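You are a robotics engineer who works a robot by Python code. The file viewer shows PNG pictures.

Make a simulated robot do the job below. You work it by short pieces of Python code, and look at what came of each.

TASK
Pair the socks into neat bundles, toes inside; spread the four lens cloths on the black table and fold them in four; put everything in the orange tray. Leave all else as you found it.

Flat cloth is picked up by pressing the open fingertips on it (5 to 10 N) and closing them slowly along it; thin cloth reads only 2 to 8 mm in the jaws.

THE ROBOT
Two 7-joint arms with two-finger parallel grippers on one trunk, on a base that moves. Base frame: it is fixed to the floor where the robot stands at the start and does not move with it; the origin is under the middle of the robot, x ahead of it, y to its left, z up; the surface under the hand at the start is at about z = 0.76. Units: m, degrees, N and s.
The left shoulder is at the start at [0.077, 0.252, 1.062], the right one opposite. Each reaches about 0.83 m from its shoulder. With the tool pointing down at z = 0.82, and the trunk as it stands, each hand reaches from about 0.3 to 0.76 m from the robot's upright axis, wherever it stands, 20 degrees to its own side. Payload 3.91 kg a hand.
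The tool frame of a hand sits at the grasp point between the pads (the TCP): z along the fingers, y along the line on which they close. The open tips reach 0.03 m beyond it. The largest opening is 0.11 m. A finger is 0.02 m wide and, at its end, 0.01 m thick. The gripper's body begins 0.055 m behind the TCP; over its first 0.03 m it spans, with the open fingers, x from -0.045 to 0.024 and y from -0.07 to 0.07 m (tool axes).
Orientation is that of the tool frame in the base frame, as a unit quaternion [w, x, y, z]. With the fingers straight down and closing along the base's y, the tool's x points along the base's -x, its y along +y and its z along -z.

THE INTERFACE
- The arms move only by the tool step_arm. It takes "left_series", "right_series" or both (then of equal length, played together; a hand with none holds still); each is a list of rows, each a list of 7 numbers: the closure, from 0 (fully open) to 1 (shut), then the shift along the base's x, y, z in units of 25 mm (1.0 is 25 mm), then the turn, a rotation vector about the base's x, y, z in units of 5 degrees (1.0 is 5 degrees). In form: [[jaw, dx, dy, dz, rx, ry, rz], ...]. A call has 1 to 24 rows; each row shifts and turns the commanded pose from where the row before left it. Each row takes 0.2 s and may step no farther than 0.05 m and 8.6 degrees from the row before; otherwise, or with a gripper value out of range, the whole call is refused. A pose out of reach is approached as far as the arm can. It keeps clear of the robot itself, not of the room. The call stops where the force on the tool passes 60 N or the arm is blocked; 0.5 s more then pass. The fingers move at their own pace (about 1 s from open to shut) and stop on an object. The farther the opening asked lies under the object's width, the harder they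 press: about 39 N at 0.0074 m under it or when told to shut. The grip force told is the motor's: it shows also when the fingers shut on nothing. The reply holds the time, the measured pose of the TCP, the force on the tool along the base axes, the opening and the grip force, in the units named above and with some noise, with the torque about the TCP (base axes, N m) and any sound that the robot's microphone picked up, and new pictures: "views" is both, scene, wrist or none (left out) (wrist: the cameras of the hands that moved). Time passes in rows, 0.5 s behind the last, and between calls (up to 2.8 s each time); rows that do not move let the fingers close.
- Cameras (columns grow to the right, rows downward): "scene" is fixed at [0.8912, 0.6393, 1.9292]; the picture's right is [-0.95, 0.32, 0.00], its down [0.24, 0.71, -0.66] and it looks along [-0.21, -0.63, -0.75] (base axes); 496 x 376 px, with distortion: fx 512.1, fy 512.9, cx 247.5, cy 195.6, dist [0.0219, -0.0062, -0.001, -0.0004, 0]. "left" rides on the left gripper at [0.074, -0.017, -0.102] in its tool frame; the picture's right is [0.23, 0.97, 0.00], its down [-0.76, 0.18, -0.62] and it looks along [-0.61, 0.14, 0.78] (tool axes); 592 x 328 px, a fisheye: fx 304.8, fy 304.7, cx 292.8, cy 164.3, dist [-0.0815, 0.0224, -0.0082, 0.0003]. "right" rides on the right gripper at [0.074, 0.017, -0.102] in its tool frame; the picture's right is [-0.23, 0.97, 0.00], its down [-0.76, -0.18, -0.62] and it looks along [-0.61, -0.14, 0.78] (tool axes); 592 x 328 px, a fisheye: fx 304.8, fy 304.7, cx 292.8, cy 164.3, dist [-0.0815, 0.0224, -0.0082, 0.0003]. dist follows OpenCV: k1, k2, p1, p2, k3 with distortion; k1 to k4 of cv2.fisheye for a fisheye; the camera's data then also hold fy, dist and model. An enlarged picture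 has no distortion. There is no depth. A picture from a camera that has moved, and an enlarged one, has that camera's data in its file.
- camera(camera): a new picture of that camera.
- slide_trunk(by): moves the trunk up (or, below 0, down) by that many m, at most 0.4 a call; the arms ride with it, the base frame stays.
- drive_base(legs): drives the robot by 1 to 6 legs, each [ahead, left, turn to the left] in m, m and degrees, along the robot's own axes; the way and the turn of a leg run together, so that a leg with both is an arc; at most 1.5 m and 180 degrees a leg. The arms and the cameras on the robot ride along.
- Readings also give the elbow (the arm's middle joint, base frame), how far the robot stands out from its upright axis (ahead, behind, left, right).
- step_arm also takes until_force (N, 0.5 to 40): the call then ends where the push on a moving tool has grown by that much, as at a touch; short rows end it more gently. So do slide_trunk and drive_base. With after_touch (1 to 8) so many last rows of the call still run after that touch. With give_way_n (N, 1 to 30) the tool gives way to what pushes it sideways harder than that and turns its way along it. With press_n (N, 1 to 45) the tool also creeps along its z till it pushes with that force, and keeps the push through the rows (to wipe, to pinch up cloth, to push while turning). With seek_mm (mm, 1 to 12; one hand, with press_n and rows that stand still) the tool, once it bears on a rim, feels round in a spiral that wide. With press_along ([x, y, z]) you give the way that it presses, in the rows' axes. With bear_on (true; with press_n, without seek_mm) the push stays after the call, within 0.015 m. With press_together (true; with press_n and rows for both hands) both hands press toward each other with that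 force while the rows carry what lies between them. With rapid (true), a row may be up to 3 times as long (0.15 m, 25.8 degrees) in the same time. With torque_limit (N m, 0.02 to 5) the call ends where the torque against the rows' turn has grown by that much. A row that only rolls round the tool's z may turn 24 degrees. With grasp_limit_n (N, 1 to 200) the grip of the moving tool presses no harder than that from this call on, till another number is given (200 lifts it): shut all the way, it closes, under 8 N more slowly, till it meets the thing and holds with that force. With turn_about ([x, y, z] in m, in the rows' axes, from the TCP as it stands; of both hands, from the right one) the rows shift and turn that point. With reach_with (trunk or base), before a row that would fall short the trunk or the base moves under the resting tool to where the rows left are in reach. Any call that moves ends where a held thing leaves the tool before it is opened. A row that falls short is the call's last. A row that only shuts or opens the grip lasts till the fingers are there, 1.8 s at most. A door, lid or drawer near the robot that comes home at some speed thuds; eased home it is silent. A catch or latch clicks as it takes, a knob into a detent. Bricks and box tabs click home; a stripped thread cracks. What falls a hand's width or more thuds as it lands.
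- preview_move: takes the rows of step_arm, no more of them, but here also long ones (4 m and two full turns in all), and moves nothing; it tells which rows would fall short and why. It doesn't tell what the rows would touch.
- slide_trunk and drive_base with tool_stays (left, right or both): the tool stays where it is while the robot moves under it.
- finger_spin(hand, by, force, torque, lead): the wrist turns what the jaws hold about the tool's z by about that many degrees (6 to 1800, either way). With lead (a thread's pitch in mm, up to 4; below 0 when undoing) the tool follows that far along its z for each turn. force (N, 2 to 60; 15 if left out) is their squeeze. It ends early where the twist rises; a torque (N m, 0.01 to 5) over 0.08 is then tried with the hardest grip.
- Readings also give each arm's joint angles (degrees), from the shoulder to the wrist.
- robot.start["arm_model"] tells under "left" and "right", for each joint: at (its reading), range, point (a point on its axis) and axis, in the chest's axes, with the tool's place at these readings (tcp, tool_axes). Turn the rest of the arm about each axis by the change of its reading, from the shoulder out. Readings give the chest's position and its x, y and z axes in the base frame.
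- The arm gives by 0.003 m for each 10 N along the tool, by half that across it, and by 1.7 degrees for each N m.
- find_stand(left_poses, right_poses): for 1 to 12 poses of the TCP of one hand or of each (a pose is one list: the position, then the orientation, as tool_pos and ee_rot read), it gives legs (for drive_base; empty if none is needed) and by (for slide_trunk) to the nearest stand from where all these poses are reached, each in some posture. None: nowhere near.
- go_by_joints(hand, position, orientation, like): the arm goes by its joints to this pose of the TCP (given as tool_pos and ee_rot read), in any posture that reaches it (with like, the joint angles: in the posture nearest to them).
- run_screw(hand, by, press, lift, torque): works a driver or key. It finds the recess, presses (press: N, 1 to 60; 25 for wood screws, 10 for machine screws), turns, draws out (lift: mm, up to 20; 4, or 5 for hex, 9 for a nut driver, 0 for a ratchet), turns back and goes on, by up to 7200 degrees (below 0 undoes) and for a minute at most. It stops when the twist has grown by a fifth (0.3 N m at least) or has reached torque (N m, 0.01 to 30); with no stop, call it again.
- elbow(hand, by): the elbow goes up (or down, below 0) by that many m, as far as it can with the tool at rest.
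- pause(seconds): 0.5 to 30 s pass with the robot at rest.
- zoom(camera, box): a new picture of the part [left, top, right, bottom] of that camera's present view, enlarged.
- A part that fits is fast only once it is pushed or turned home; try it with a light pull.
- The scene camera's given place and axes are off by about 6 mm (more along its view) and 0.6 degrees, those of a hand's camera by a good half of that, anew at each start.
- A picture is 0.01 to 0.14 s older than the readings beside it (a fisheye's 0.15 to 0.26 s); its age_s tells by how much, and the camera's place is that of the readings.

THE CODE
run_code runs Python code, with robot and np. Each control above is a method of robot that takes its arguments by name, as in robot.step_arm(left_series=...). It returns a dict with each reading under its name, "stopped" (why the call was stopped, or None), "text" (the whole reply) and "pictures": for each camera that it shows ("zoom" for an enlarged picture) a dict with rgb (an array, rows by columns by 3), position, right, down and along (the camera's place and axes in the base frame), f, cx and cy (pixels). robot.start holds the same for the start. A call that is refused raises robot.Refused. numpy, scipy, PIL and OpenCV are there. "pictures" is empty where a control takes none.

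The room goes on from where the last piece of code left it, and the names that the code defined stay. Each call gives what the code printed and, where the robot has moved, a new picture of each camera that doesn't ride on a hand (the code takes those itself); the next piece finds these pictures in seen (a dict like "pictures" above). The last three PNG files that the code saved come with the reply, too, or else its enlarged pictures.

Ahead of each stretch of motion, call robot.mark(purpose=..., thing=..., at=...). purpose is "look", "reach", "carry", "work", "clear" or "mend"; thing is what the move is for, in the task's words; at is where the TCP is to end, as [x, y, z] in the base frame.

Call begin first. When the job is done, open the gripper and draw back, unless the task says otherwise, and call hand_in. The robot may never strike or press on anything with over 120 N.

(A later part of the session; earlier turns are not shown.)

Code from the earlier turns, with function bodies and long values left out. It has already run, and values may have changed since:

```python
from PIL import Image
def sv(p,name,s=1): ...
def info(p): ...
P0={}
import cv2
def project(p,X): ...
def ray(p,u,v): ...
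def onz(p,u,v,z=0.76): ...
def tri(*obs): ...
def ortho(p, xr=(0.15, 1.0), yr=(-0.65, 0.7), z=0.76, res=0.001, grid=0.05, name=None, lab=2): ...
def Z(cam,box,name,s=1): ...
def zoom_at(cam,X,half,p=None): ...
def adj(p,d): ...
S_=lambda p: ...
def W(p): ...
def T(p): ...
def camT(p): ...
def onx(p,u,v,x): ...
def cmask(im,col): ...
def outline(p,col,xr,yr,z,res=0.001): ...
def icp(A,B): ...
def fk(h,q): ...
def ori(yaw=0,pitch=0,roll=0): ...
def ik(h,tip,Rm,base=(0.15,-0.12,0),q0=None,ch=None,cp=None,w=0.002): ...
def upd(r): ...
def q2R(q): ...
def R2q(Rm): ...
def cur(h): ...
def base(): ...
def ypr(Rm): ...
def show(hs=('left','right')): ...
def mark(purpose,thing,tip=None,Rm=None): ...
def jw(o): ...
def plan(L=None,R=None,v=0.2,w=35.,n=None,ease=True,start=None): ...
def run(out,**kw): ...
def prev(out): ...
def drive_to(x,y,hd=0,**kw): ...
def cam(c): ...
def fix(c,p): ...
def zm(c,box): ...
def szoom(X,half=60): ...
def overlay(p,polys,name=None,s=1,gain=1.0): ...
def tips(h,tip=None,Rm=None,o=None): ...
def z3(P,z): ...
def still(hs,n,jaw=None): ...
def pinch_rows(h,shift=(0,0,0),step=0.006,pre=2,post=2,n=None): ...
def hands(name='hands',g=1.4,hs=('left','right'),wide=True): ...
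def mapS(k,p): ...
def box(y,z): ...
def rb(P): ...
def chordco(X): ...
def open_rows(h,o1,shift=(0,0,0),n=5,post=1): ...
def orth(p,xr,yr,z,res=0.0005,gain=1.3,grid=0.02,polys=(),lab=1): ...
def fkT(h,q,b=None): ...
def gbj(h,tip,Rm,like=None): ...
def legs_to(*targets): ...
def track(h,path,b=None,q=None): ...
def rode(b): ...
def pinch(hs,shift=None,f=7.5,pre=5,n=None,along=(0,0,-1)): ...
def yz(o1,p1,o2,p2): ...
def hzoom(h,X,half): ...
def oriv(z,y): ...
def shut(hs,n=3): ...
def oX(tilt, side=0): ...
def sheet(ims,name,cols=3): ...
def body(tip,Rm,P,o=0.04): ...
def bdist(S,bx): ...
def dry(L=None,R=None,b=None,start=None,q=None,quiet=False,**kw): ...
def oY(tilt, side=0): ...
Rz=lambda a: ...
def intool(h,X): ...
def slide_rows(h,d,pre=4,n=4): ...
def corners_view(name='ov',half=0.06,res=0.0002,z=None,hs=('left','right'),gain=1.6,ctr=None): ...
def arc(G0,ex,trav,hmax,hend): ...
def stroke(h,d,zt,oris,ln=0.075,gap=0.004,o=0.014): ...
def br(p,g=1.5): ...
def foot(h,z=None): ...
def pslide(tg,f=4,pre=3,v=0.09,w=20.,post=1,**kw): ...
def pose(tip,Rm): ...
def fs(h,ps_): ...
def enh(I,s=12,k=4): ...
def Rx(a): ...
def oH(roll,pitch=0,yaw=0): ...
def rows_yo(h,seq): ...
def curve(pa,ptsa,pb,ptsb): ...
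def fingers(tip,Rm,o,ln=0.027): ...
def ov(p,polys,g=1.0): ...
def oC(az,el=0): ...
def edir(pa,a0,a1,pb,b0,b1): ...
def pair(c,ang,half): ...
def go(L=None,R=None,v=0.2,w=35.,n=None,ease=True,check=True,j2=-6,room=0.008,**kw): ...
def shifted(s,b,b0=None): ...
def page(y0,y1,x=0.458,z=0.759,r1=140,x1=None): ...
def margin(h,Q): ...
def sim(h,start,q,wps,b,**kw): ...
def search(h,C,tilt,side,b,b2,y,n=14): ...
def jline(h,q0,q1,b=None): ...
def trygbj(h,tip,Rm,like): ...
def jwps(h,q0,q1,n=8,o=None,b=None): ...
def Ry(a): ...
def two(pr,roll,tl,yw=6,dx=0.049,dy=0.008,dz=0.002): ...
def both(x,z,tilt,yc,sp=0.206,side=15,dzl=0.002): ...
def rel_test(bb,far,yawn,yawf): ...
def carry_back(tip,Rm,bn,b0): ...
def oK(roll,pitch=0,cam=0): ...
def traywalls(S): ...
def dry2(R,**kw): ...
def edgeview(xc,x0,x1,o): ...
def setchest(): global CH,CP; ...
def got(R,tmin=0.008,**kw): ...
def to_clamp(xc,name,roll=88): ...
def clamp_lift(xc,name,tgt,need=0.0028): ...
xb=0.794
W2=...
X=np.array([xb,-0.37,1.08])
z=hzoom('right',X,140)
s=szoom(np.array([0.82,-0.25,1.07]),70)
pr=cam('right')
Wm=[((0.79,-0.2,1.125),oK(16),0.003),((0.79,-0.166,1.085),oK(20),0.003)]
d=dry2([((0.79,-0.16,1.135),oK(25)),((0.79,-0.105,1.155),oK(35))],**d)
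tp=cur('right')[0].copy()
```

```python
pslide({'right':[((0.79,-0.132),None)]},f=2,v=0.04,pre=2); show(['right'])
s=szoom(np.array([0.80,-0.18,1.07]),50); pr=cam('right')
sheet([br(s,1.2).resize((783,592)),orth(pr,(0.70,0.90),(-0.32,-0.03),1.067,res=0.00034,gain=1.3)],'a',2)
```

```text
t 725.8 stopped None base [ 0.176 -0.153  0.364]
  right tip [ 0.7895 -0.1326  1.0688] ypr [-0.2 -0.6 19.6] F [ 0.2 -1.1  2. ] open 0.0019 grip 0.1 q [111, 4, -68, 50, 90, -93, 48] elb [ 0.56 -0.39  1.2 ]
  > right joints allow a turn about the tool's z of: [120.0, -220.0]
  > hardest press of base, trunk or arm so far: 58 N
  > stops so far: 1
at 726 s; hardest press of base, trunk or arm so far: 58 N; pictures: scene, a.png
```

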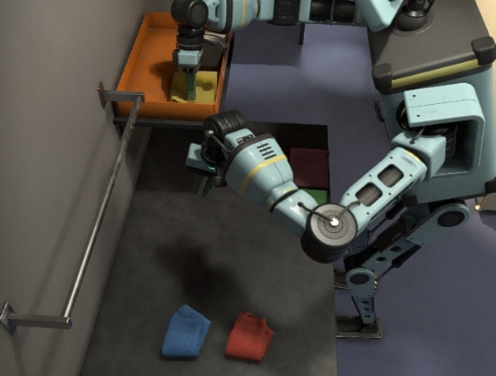

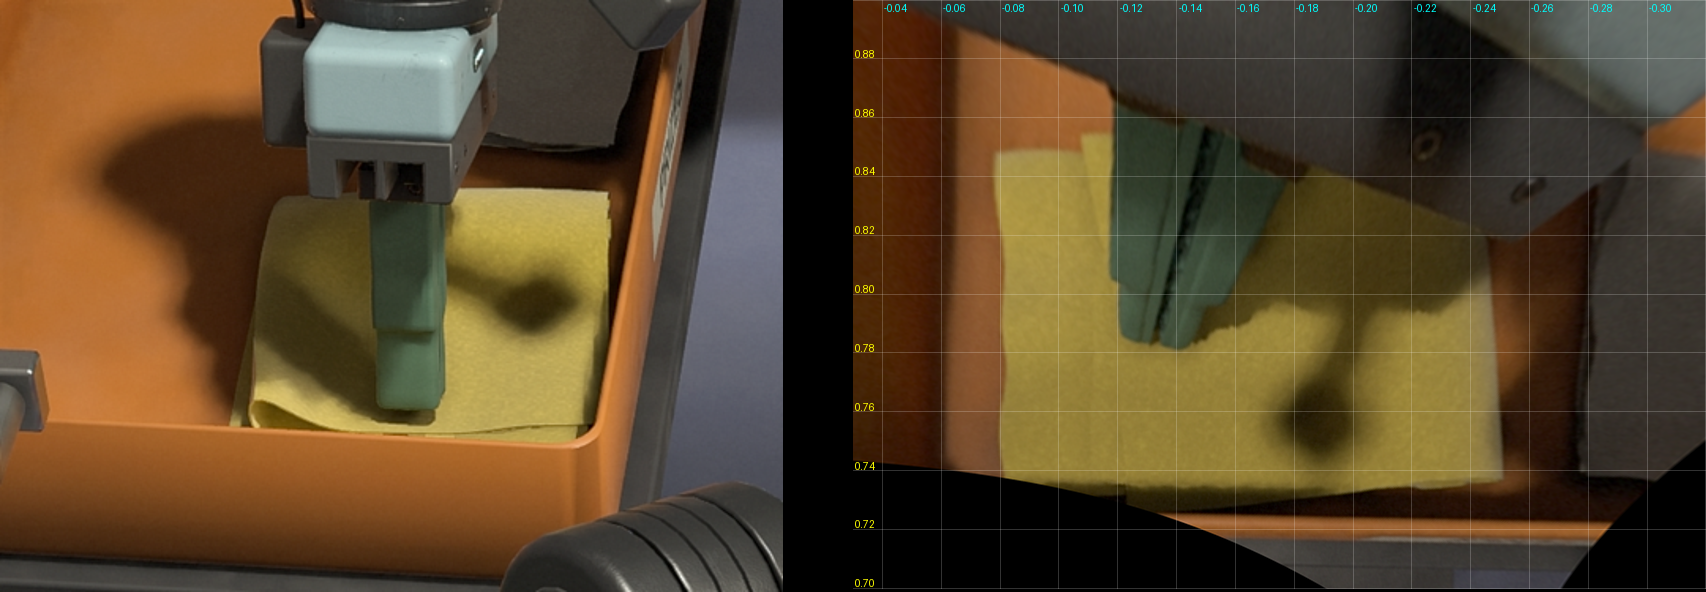

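```python
mark('mend','yellow lens cloth',(0.79,-0.23,1.066),oK(5))
got([((0.79,-0.14,1.098),oK(17),0.003),((0.79,-0.235,1.108),oK(7),0.03),((0.79,-0.245,1.095),oK(5),0.032),((0.79,-0.245,1.069),oK(5),0.032)],v=0.09,tmin=-0.02); show(['right'])
z=hzoom('right',np.array([0.785,-0.245,1.07]),70); s=szoom(np.array([0.80,-0.22,1.07]),40)
sheet([br(z,1.6),br(s,1.2).resize((783,592))],'a',2)
```

```text
t 728.6 stopped None base [ 0.176 -0.153  0.364]
  right tip [ 0.7911 -0.2447  1.0685] ypr [0.5 0.1 5.2] F [ 0.3 -0.3  0.2] open 0.0321 grip 0.0 q [114, 13, -72, 58, 86, -102, 45] elb [ 0.56 -0.45  1.21]
  > right joints allow a turn about the tool's z of: [130.0, -210.0]
  > hardest press of base, trunk or arm so far: 58 N
  > stops so far: 1
at 729 s; hardest press of base, trunk or arm so far: 58 N; pictures: scene, a.png
```

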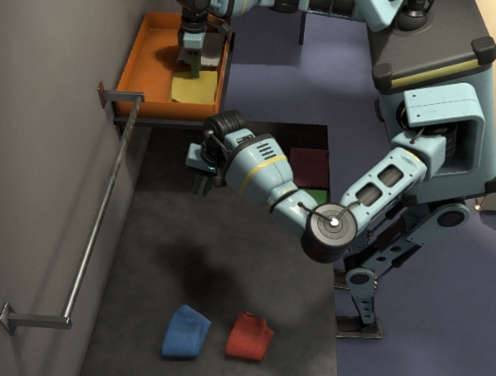

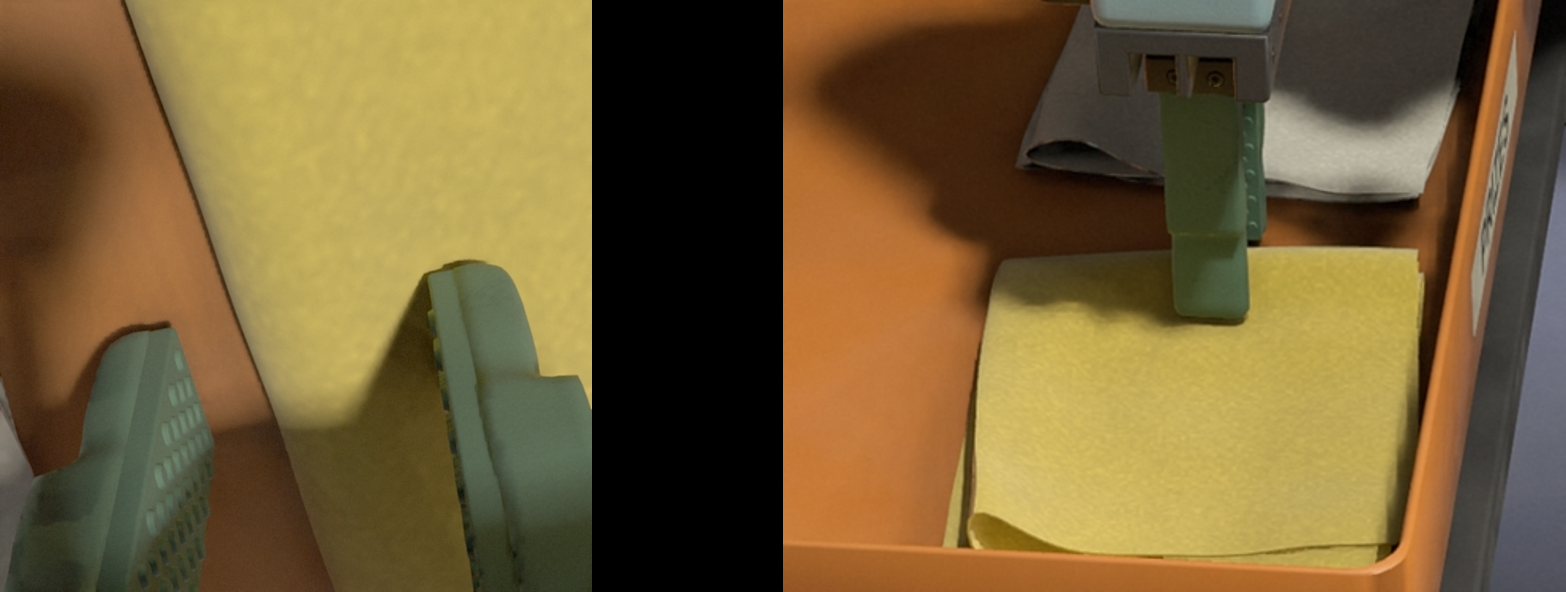

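```python
pinch(['right'],shift={'right':(0,0.0115,0)},f=3,pre=3,n=5); show(['right'])
z=hzoom('right',np.array([0.775,-0.232,1.075]),80); s=szoom(np.array([0.80,-0.21,1.07]),40)
sheet([br(z,1.6),br(s,1.2).resize((783,592))],'a',2)
```

```text
t 735.6 stopped None base [ 0.176 -0.153  0.364]
  right tip [ 0.7902 -0.2334  1.065 ] ypr [0.3 0.4 5.2] F [ 0.7 -0.9  4. ] open 0.0019 grip 19.4 q [113, 12, -72, 58, 85, -102, 45] elb [ 0.56 -0.44  1.2 ]
  > right joints allow a turn about the tool's z of: [130.0, -210.0]
  > hardest press of base, trunk or arm so far: 58 N
  > stops so far: 1
at 736 s; hardest press of base, trunk or arm so far: 58 N; pictures: scene, a.png
```

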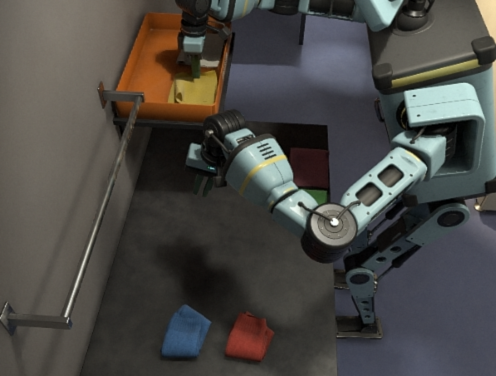

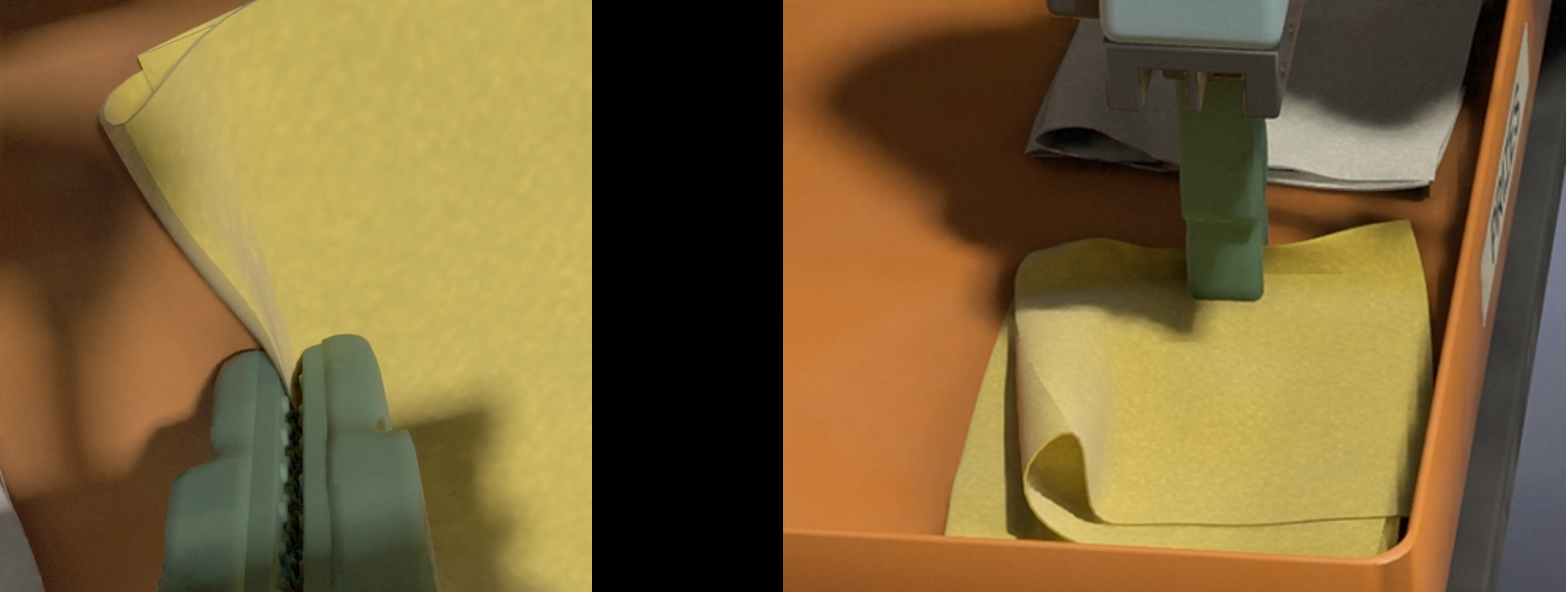

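```python
import linecache
show(['right'])
pr=cam('right'); ps=cam('scene')
z1=szoom(np.array([0.80,-0.22,1.07]),60)
z2=hzoom('right',np.array([0.79,-0.19,1.07]),120)
Image.fromarray(z1['rgb']).save('a.png'); 
sheet([Image.fromarray(pr['rgb']).resize((1184,656))],'b',1)
Image.fromarray(z2['rgb']).save('c.png')
ks=sorted([k for k in linecache.cache if k.startswith('code')],key=lambda s:int(s[4:]) if s[4:].isdigit() else -1)
print(ks[-8:])
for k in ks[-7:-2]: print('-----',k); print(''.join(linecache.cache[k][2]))
```

```text
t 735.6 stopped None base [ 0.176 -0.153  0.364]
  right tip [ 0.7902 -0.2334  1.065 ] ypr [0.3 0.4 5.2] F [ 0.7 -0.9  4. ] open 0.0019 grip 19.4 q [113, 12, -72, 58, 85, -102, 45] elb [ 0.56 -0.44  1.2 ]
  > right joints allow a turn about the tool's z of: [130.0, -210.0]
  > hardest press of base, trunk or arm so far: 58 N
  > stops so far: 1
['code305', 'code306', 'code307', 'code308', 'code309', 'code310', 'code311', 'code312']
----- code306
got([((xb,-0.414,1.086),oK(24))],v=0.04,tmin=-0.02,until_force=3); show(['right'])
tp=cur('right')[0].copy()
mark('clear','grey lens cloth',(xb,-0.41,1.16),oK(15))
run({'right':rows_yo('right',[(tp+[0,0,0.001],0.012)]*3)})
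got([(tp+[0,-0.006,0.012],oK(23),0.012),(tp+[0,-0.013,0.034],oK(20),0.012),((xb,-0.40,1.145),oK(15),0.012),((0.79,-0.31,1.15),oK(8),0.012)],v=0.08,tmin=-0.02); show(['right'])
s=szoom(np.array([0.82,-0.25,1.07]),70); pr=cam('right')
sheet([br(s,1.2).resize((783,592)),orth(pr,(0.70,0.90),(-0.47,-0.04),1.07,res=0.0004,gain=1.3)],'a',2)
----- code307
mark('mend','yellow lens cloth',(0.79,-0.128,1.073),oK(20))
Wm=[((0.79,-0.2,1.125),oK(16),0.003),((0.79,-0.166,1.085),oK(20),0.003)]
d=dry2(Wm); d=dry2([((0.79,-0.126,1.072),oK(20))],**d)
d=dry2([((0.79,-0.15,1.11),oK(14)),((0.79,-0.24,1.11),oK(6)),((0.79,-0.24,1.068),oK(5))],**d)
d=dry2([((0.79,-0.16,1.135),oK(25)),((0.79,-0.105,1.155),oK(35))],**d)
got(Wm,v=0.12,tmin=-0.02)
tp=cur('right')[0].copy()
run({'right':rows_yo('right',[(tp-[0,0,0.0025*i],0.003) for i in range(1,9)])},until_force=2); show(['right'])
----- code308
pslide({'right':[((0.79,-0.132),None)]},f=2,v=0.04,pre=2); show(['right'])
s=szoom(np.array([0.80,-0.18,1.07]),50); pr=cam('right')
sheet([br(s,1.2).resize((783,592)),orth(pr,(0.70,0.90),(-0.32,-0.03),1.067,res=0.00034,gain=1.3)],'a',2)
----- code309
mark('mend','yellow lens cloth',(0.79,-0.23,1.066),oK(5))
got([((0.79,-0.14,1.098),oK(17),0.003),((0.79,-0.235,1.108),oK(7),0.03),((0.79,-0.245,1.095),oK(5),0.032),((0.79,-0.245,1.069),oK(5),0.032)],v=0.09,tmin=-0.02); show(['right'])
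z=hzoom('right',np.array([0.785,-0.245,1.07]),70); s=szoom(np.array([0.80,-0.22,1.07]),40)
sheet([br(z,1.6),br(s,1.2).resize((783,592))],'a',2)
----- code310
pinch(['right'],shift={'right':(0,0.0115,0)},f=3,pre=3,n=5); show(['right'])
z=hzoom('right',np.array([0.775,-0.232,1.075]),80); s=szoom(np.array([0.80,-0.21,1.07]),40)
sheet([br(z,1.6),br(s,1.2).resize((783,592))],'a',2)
at 736 s; hardest press of base, trunk or arm so far: 58 N; pictures: a.png, b.png, c.png
```

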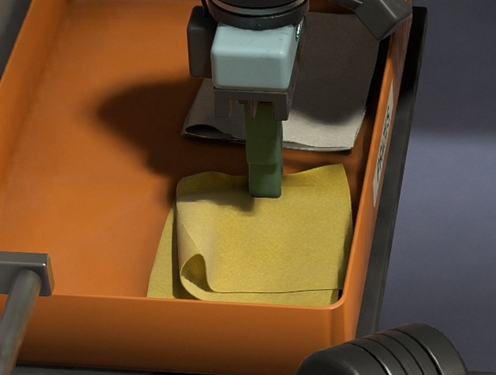

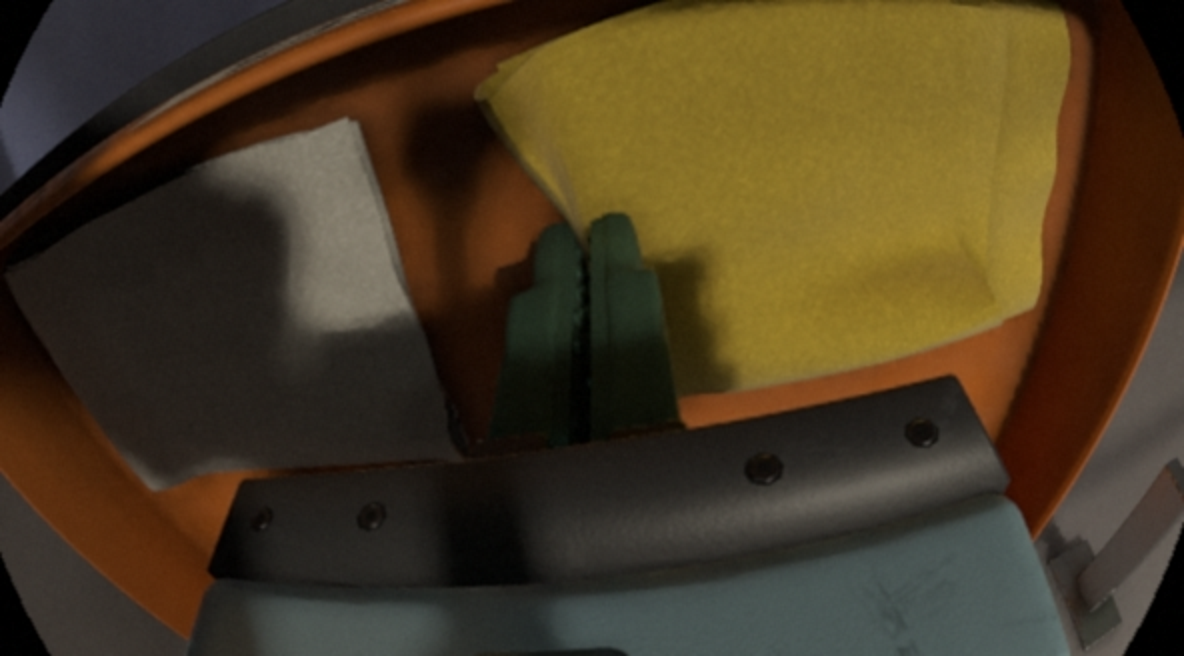

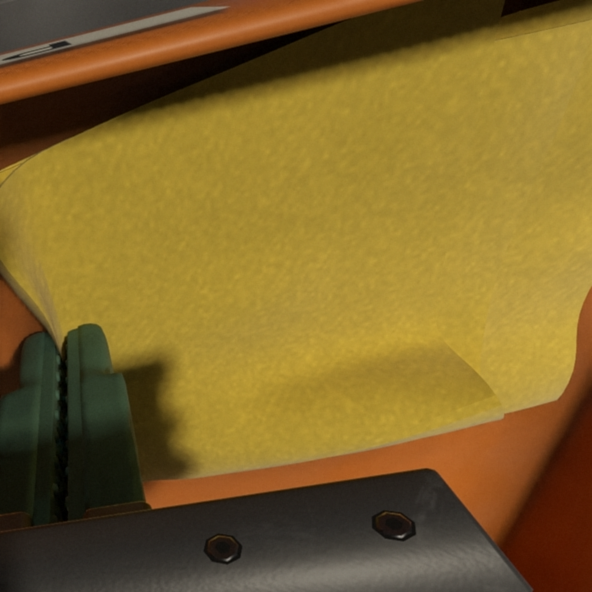

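```python
o1=orth(pr,(0.70,0.90),(-0.32,-0.03),1.067,res=0.00034,gain=1.5)
z1=szoom(np.array([0.80,-0.17,1.07]),42)
o2=orth(z1,(0.70,0.90),(-0.32,-0.03),1.067,res=0.00034,gain=1.3)
sheet([o1,o2],'a',2)
br(z1,1.2).resize((1116,846),Image.LANCZOS).save('b.png')
z3=hzoom('right',np.array([0.80,-0.11,1.07]),70); br(z3,1.7).resize((900,900),Image.LANCZOS).save('c.png')
```

```text
at 736 s; hardest press of base, trunk or arm so far: 58 N; pictures: a.png, b.png, c.png
```

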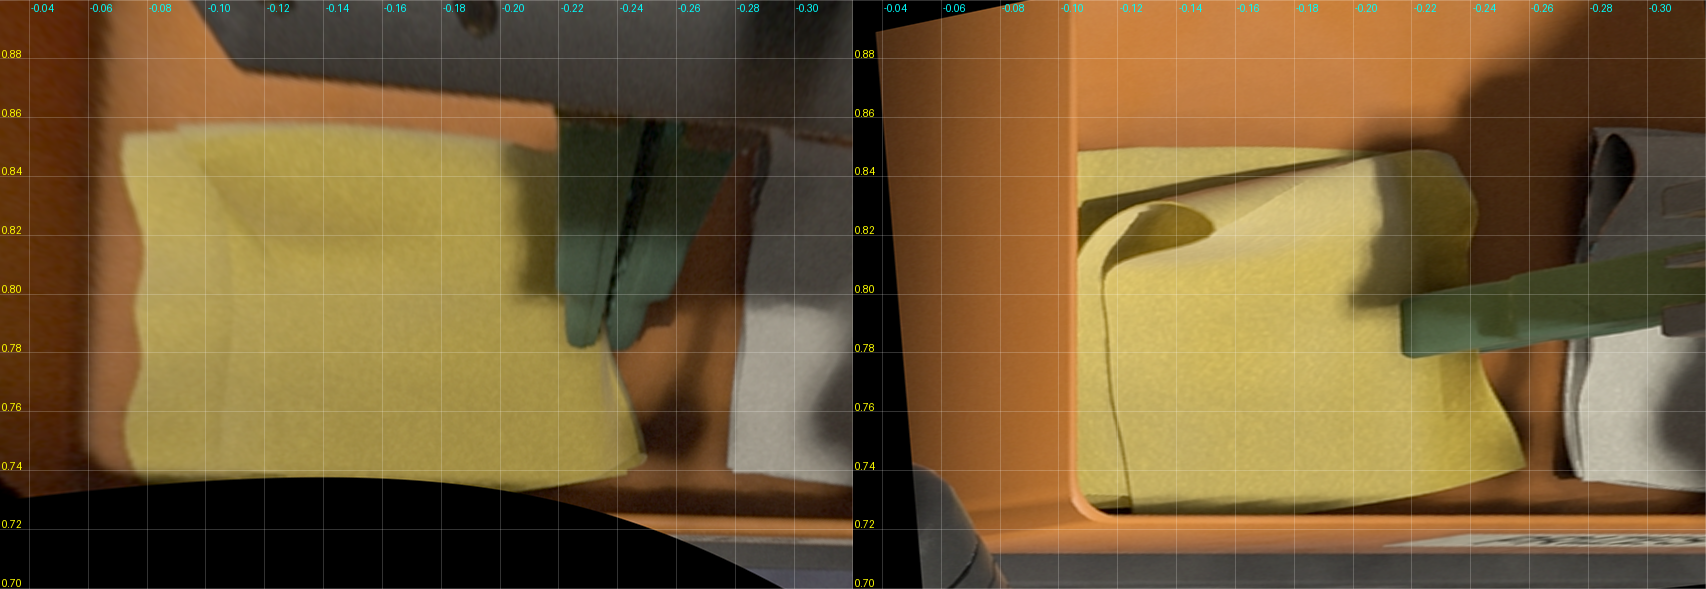

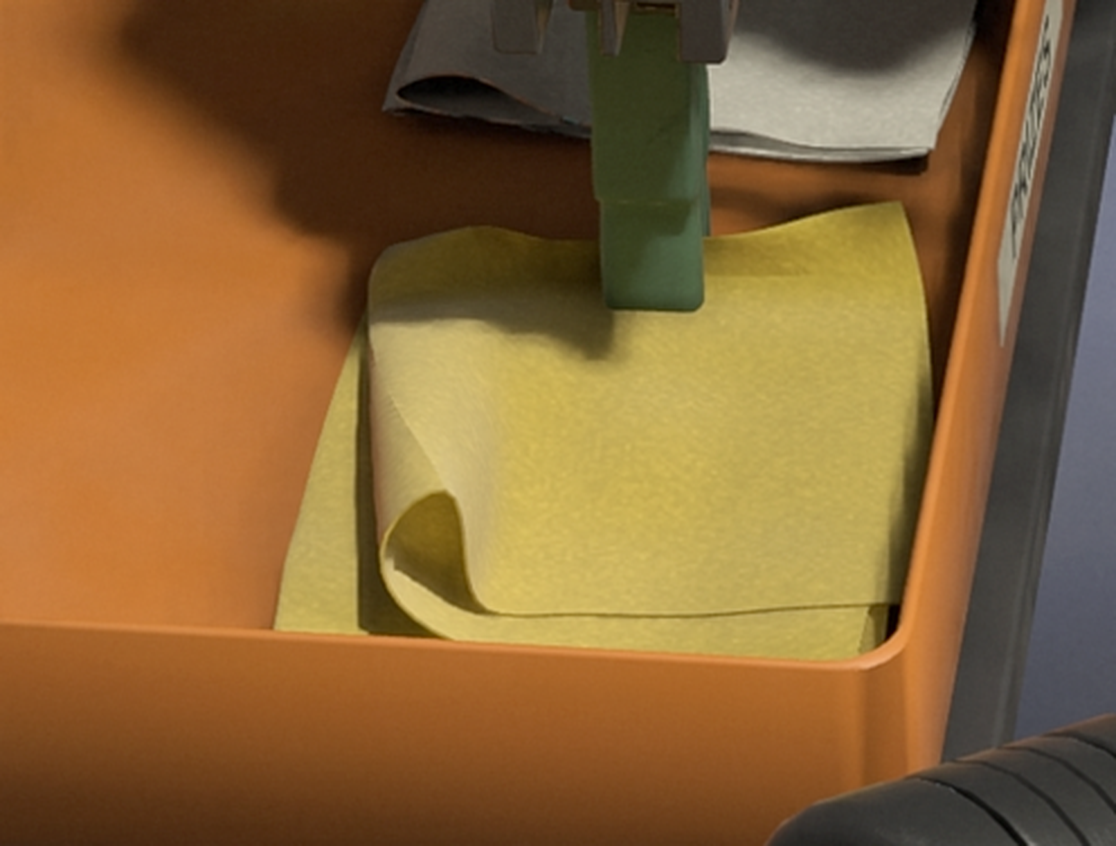

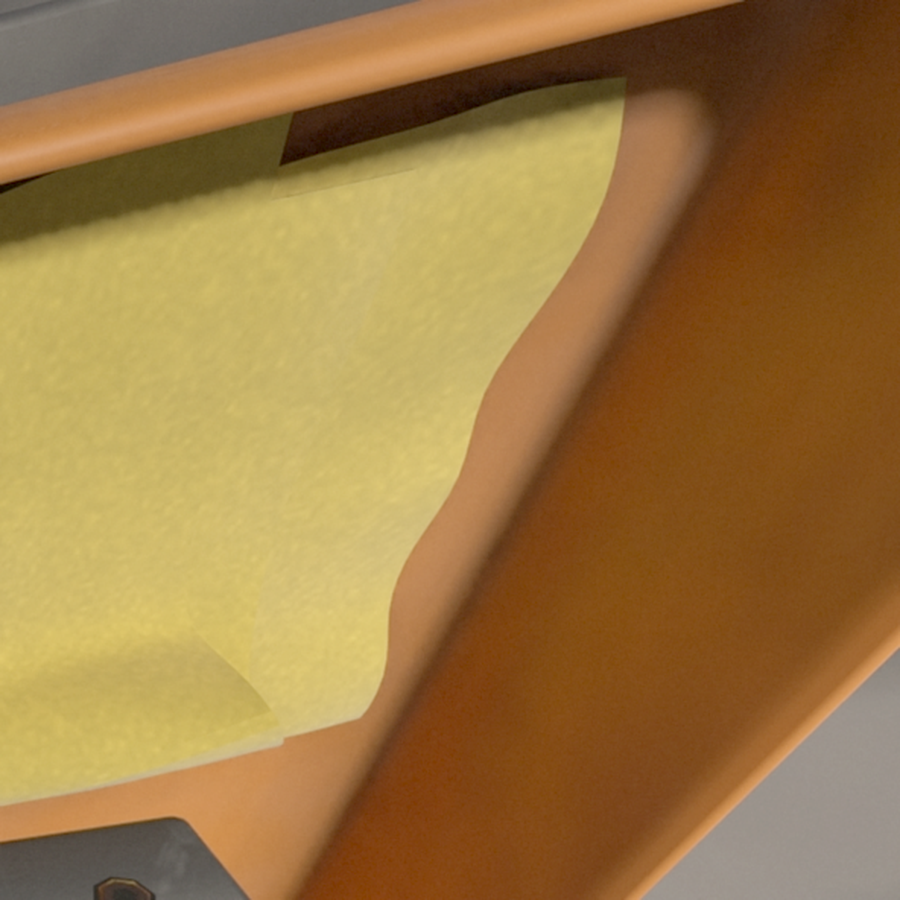

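```python
tp=cur('right')[0].copy()
for tl in (0,10):
    Wm=[(tp+[0,-0.012,0.004],oK(5),0.026),(tp+[0,-0.012,0.035],oK(5),0.03),((0.81,-0.19,1.125),ori(45),0.04),((0.835,-0.128,1.112),oX(tl,5),0.05)]
    d=dry2(Wm); d=dry2([((0.838,-0.125,1.07),oX(tl,5))],**d); d=dry2([((0.85,-0.095,1.075),oX(tl,5))],**d)
```

```text
right n 17 err 0.0268 min [113, -18, -90, 5, 83, -107, -55] max [126, 13, -71, 58, 101, -93, 46] elb [ 0.54 -0.31  1.26] {'shelf': -0.014}
   hand-hand 0.204
   tray 0.034 q [125, -11, -90, 22, 101, -93, -55]
right n 4 err 0.0268 min [121, -11, -90, 22, 100, -93, -56] max [125, -11, -90, 22, 101, -90, -55] elb [ 0.54 -0.31  1.24] {'shelf': -0.014}
   hand-hand 0.2
   tray 0.04 q [121, -11, -90, 22, 100, -90, -56]
right n 3 err 0.0554 min [121, -11, -113, 22, 100, -90, -56] max [126, -11, -90, 22, 124, -82, -53] elb [ 0.54 -0.31  1.24] {'shelf': -0.014, 'wall': 0.05, 'rail': 0.059}
   hand-hand 0.175
   tray 0.038 q [126, -11, -113, 22, 124, -82, -53]
right n 18 err 0.0002 min [113, -14, -76, 19, 82, -107, -56] max [124, 13, -71, 58, 86, -93, 46] elb [ 0.53 -0.29  1.26] {'shelf': -0.014}
   hand-hand 0.198
   tray 0.034 q [123, -14, -76, 20, 82, -93, -56]
right n 4 err 0.0001 min [118, -14, -78, 20, 81, -93, -56] max [123, -12, -76, 26, 82, -90, -53] elb [ 0.54 -0.31  1.23] {'shelf': -0.014}
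   hand-hand 0.195
   tray 0.037 q [118, -12, -78, 26, 81, -90, -53]
right n 3 err 0.015 min [118, -19, -90, 11, 81, -90, -60] max [122, -12, -77, 26, 95, -84, -53] elb [ 0.53 -0.28  1.24] {'shelf': -0.014}
   hand-hand 0.169
   tray 0.034 q [122, -16, -90, 18, 95, -84, -55]
at 736 s; hardest press of base, trunk or arm so far: 58 N; pictures: none, as the robot has not moved
```

```python
for tl,sd in ((5,20),(10,20),(10,28),(5,28),(15,20)):
    print('==',tl,sd)
    Rr=oX(tl,sd)
    Wm=[(tp+[0,-0.012,0.004],oK(5),0.026),(tp+[0,-0.012,0.035],oK(6),0.03),((0.81,-0.2,1.115),Ry(-tl/2)@Rx(sd*0.7)@ori(45),0.04),((0.835,-0.14,1.108),Rr,0.05)]
    d=dry2(Wm); d=dry2([((0.838,-0.125,1.07),Rr),((0.85,-0.095,1.075),Rr)],**d)
```

```text
== 5 20
right n 18 err 0.0001 min [113, -3, -72, 31, 85, -105, -55] max [118, 13, -67, 58, 88, -91, 46] elb [ 0.55 -0.36  1.23] {'shelf': -0.014}
   hand-hand 0.238
   tray 0.034 q [118, -3, -67, 31, 88, -91, -55]
right n 4 err 0.012 min [114, -15, -68, 11, 86, -91, -64] max [118, -3, -67, 34, 88, -86, -54] elb [ 0.53 -0.26  1.24] {'shelf': -0.014, 'wall': 0.059}
   hand-hand 0.198
   tray 0.036 q [117, -12, -68, 19, 86, -86, -59]
== 10 20
right n 18 err 0.0001 min [113, 2, -72, 44, 85, -105, -49] max [117, 13, -68, 58, 87, -88, 46] elb [ 0.56 -0.39  1.22] {'shelf': -0.014}
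   hand-hand 0.235
   tray 0.034 q [116, 2, -68, 44, 86, -88, -49]
right n 4 err 0.0002 min [112, -10, -70, 24, 84, -88, -57] max [116, 3, -68, 46, 86, -83, -49] elb [ 0.55 -0.31  1.22] {'shelf': -0.014}
   hand-hand 0.195
   tray 0.035 q [116, -10, -69, 24, 85, -83, -57]
== 10 28
right n 18 err 0.0001 min [112, 6, -72, 49, 85, -105, -50] max [116, 14, -64, 59, 89, -84, 46] elb [ 0.56 -0.41  1.2 ] {'shelf': -0.014}
   hand-hand 0.249
   tray 0.034 q [112, 6, -64, 49, 88, -84, -50]
right n 4 err 0.0002 min [109, -4, -66, 35, 86, -84, -56] max [112, 6, -64, 50, 88, -80, -50] elb [ 0.56 -0.35  1.2 ] {'shelf': -0.014}
   hand-hand 0.209
   tray 0.032 q [112, -4, -65, 35, 87, -80, -56]
== 5 28
right n 18 err 0.0 min [113, 2, -72, 39, 85, -105, -54] max [116, 14, -63, 58, 90, -88, 46] elb [ 0.56 -0.39  1.21] {'shelf': -0.014}
   hand-hand 0.251
   tray 0.034 q [114, 2, -63, 39, 90, -88, -54]
right n 4 err 0.0019 min [111, -14, -64, 11, 89, -88, -67] max [117, 2, -63, 41, 90, -83, -53] elb [ 0.54 -0.3   1.23] {'shelf': -0.014, 'wall': 0.059}
   hand-hand 0.211
   tray 0.034 q [117, -14, -64, 11, 90, -83, -67]
== 15 20
right n 18 err 0.0001 min [113, 6, -72, 54, 83, -105, -45] max [116, 13, -69, 58, 87, -84, 46] elb [ 0.56 -0.41  1.21] {'shelf': -0.014}
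   hand-hand 0.233
   tray 0.034 q [115, 6, -69, 54, 83, -84, -45]
right n 4 err 0.0001 min [111, -4, -71, 40, 81, -84, -50] max [115, 6, -69, 55, 83, -80, -45] elb [ 0.56 -0.35  1.21] {'shelf': -0.014}
   hand-hand 0.193
   tray 0.027 q [114, -4, -71, 40, 81, -80, -50]
at 736 s; hardest press of base, trunk or arm so far: 58 N; pictures: none, as the robot has not moved
```

```python
Rr=oX(14,24)
mark('mend','yellow lens cloth',(0.838,-0.125,1.07),Rr)
Wm=[(tp+[0,-0.011,0.003],oK(5),0.024),(tp+[0,-0.012,0.033],oK(6),0.03),((0.81,-0.2,1.113),Ry(-7)@Rx(17)@ori(45),0.04),((0.832,-0.145,1.108),Rr,0.05)]
got(Wm,v=0.1,w=45); show(['right'])
s=szoom(np.array([0.80,-0.17,1.07]),42); pr=cam('right'); z=hzoom('right',np.array([0.82,-0.13,1.07]),100)
sheet([br(s,1.2).resize((783,592)),br(z,1.5)],'a',2)
sheet([orth(pr,(0.70,0.90),(-0.32,-0.03),1.067,res=0.00034,gain=1.5),orth(s,(0.70,0.90),(-0.32,-0.03),1.067,res=0.00034,gain=1.3)],'b',2)
```

```text
t 739.4 stopped None base [ 0.176 -0.153  0.364]
  right tip [ 0.8323 -0.1449  1.1063] ypr [ 96.2  23.1 -15.1] F [-0.2 -0.5  0.1] open 0.05 grip 0.0 q [112, 8, -66, 56, 84, -84, -46] elb [ 0.56 -0.42  1.2 ]
  > right joints allow a turn about the tool's z of: [220.0, -120.0]
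  > hardest press of base, trunk or arm so far: 58 N
  > stops so far: 1
at 739 s; hardest press of base, trunk or arm so far: 58 N; pictures: scene, a.png, b.png
```

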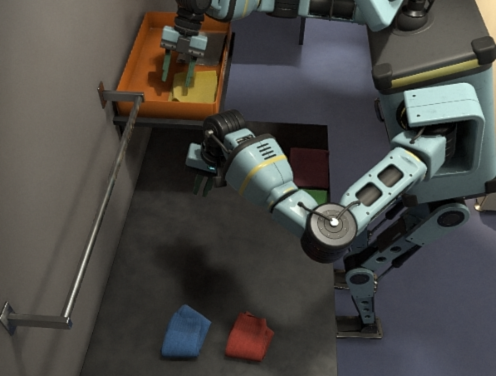

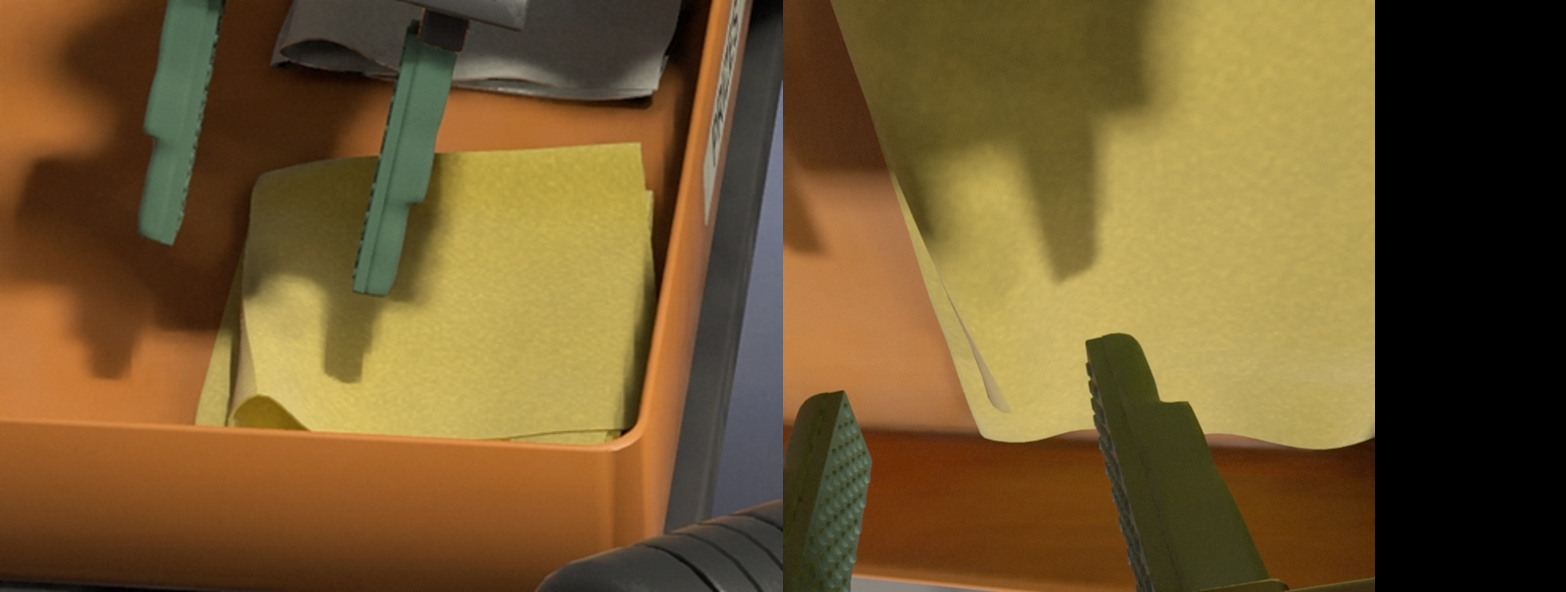

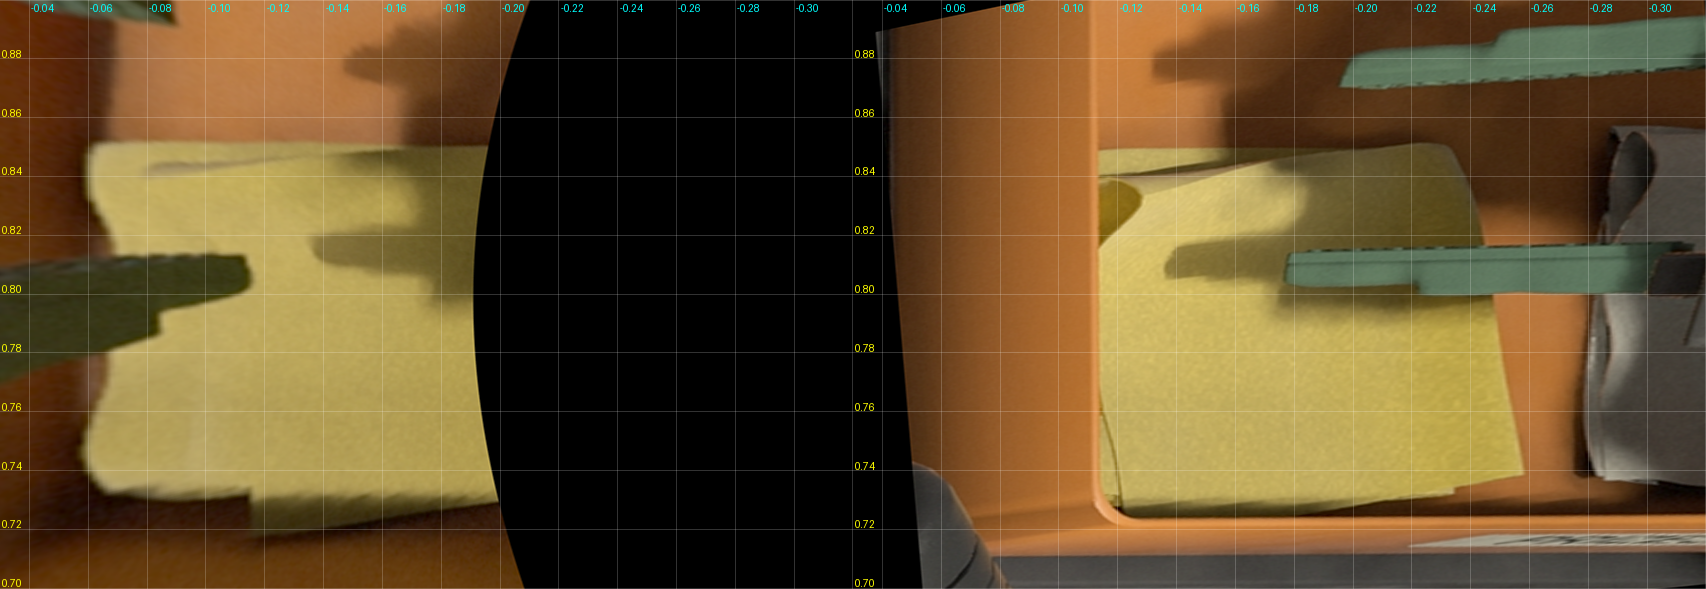

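```python
za=hzoom('right',np.array([0.835,-0.10,1.07]),45); zb=hzoom('right',np.array([0.755,-0.095,1.07]),55)
def enh(p,g=1.0):
    a=p['rgb'].astype(float); l=a.mean(2); b=cv2.GaussianBlur(l,(0,0),2.0); m=cv2.GaussianBlur(l,(0,0),25)
    return Image.fromarray(np.clip(128+(b-m)*9,0,255).astype(np.uint8)).convert('RGB')
sheet([br(za,1.3),br(zb,1.3),enh(za),enh(zb)],'a',2)
print(za['position'])
s0=orth(camT(S_(P0['scene'])) ,(0.68,1.0),(-0.5,0.0),1.121,res=0.0007,gain=1.2); s1=orth(cam('scene'),(0.68,1.0),(-0.5,0.0),1.121,res=0.0007,gain=1.2)
sheet([s0,s1],'b',2)
```

```text
[ 0.795  -0.2678  1.1896]
at 739 s; hardest press of base, trunk or arm so far: 58 N; pictures: a.png, b.png
```

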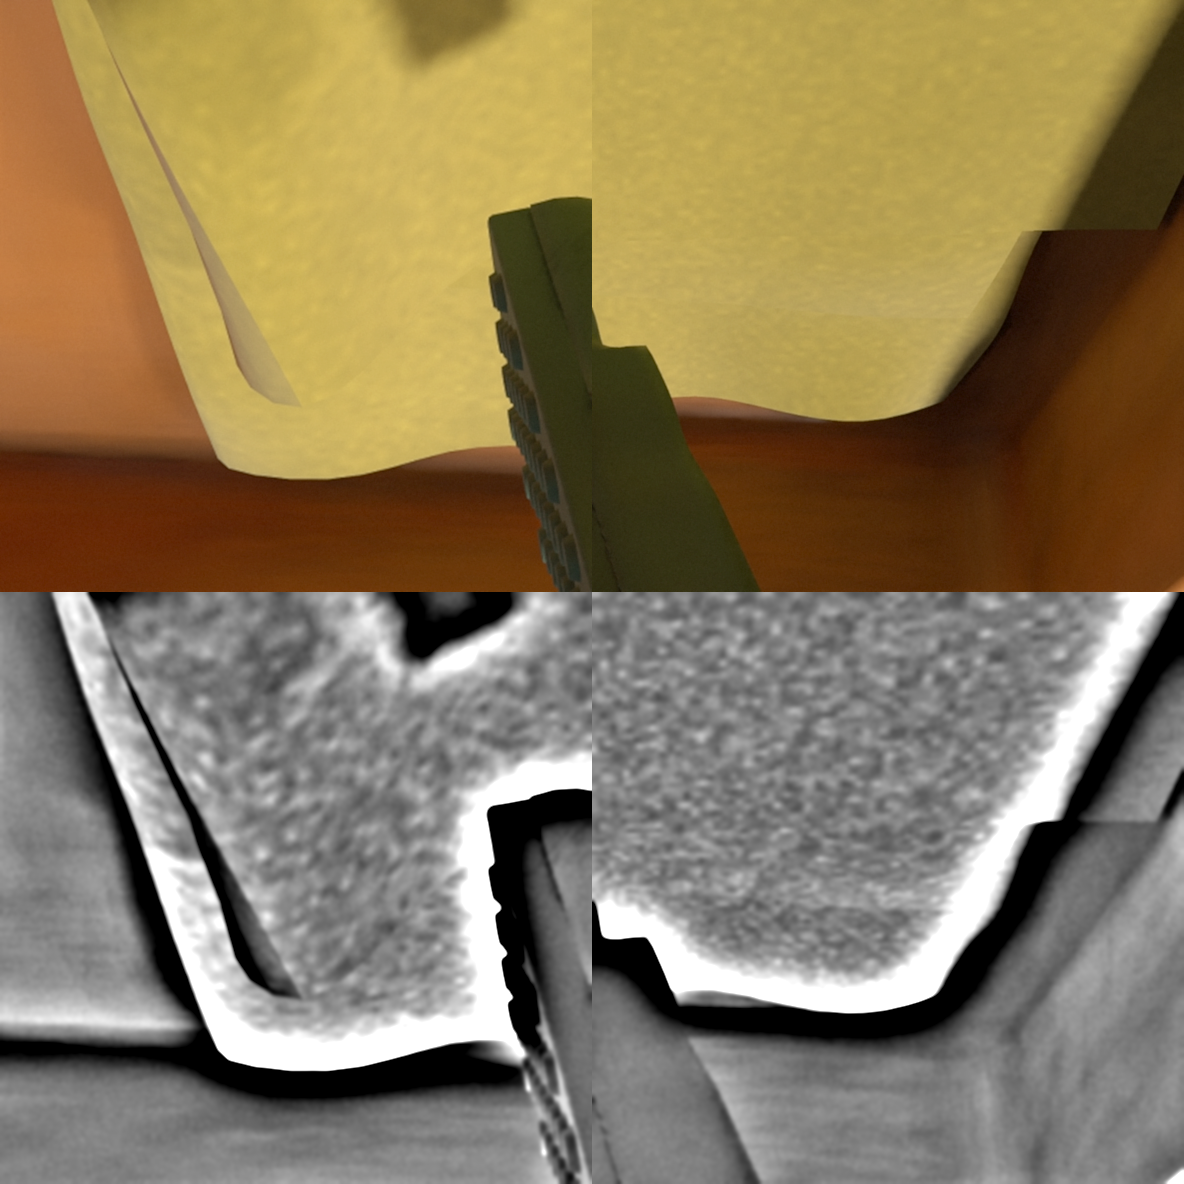

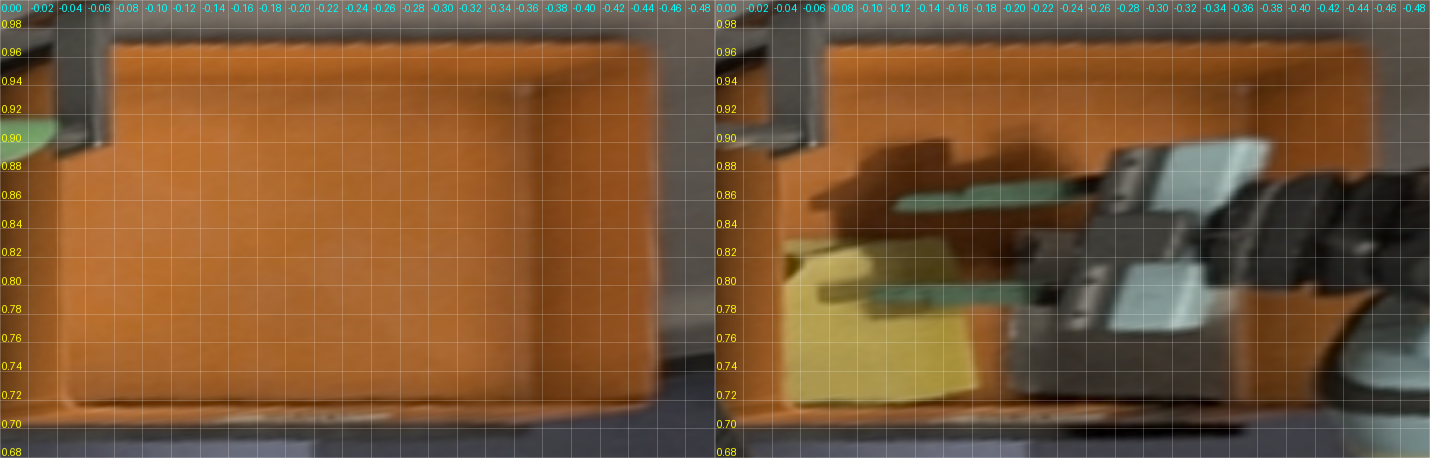

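```python
s2=szoom(np.array([0.835,-0.14,1.07]),22)
X,e=tri((s,255*496/783,396*376/592),(za,300,406)); print('apex',X.round(4),e)
X2,e=tri((s,232*496/783,420*376/592),(za,245,378)); print('side',X2.round(4),e)
# far edge of the bottom pair: planes from both cameras
for zz in (1.064,1.068,1.072,1.076):
    print(zz,'hand',onz(za,120,170,zz).round(4),onz(za,190,385,zz).round(4),'scene',onz(s,196*496/783,420*376/592,zz).round(4),onz(s,222*496/783,320*376/592,zz).round(4))
sheet([ov(s2,fingers(*cur('right'),0.05),1.2).resize((992,752)),ov(s,fingers(*cur('right'),0.05),1.2).resize((992,752))],'a',2)
```

```text
apex [ 0.8301 -0.1053  1.0848] [0.0018, 0.0018]
side [ 0.8369 -0.1018  1.0789] [0.0022, 0.0022]
1.064 hand [ 0.8518 -0.1174  1.064 ] [ 0.8526 -0.0765  1.064 ] scene [ 0.8497 -0.1183  1.064 ] [ 0.8504 -0.1645  1.064 ]
1.068 hand [ 0.85   -0.1222  1.068 ] [ 0.8508 -0.0826  1.068 ] scene [ 0.8483 -0.1134  1.068 ] [ 0.849  -0.1594  1.068 ]
1.072 hand [ 0.8482 -0.1269  1.072 ] [ 0.8489 -0.0887  1.072 ] scene [ 0.847  -0.1085  1.072 ] [ 0.8477 -0.1543  1.072 ]
1.076 hand [ 0.8464 -0.1317  1.076 ] [ 0.8471 -0.0948  1.076 ] scene [ 0.8456 -0.1035  1.076 ] [ 0.8463 -0.1491  1.076 ]
at 739 s; hardest press of base, trunk or arm so far: 58 N; pictures: a.png
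```

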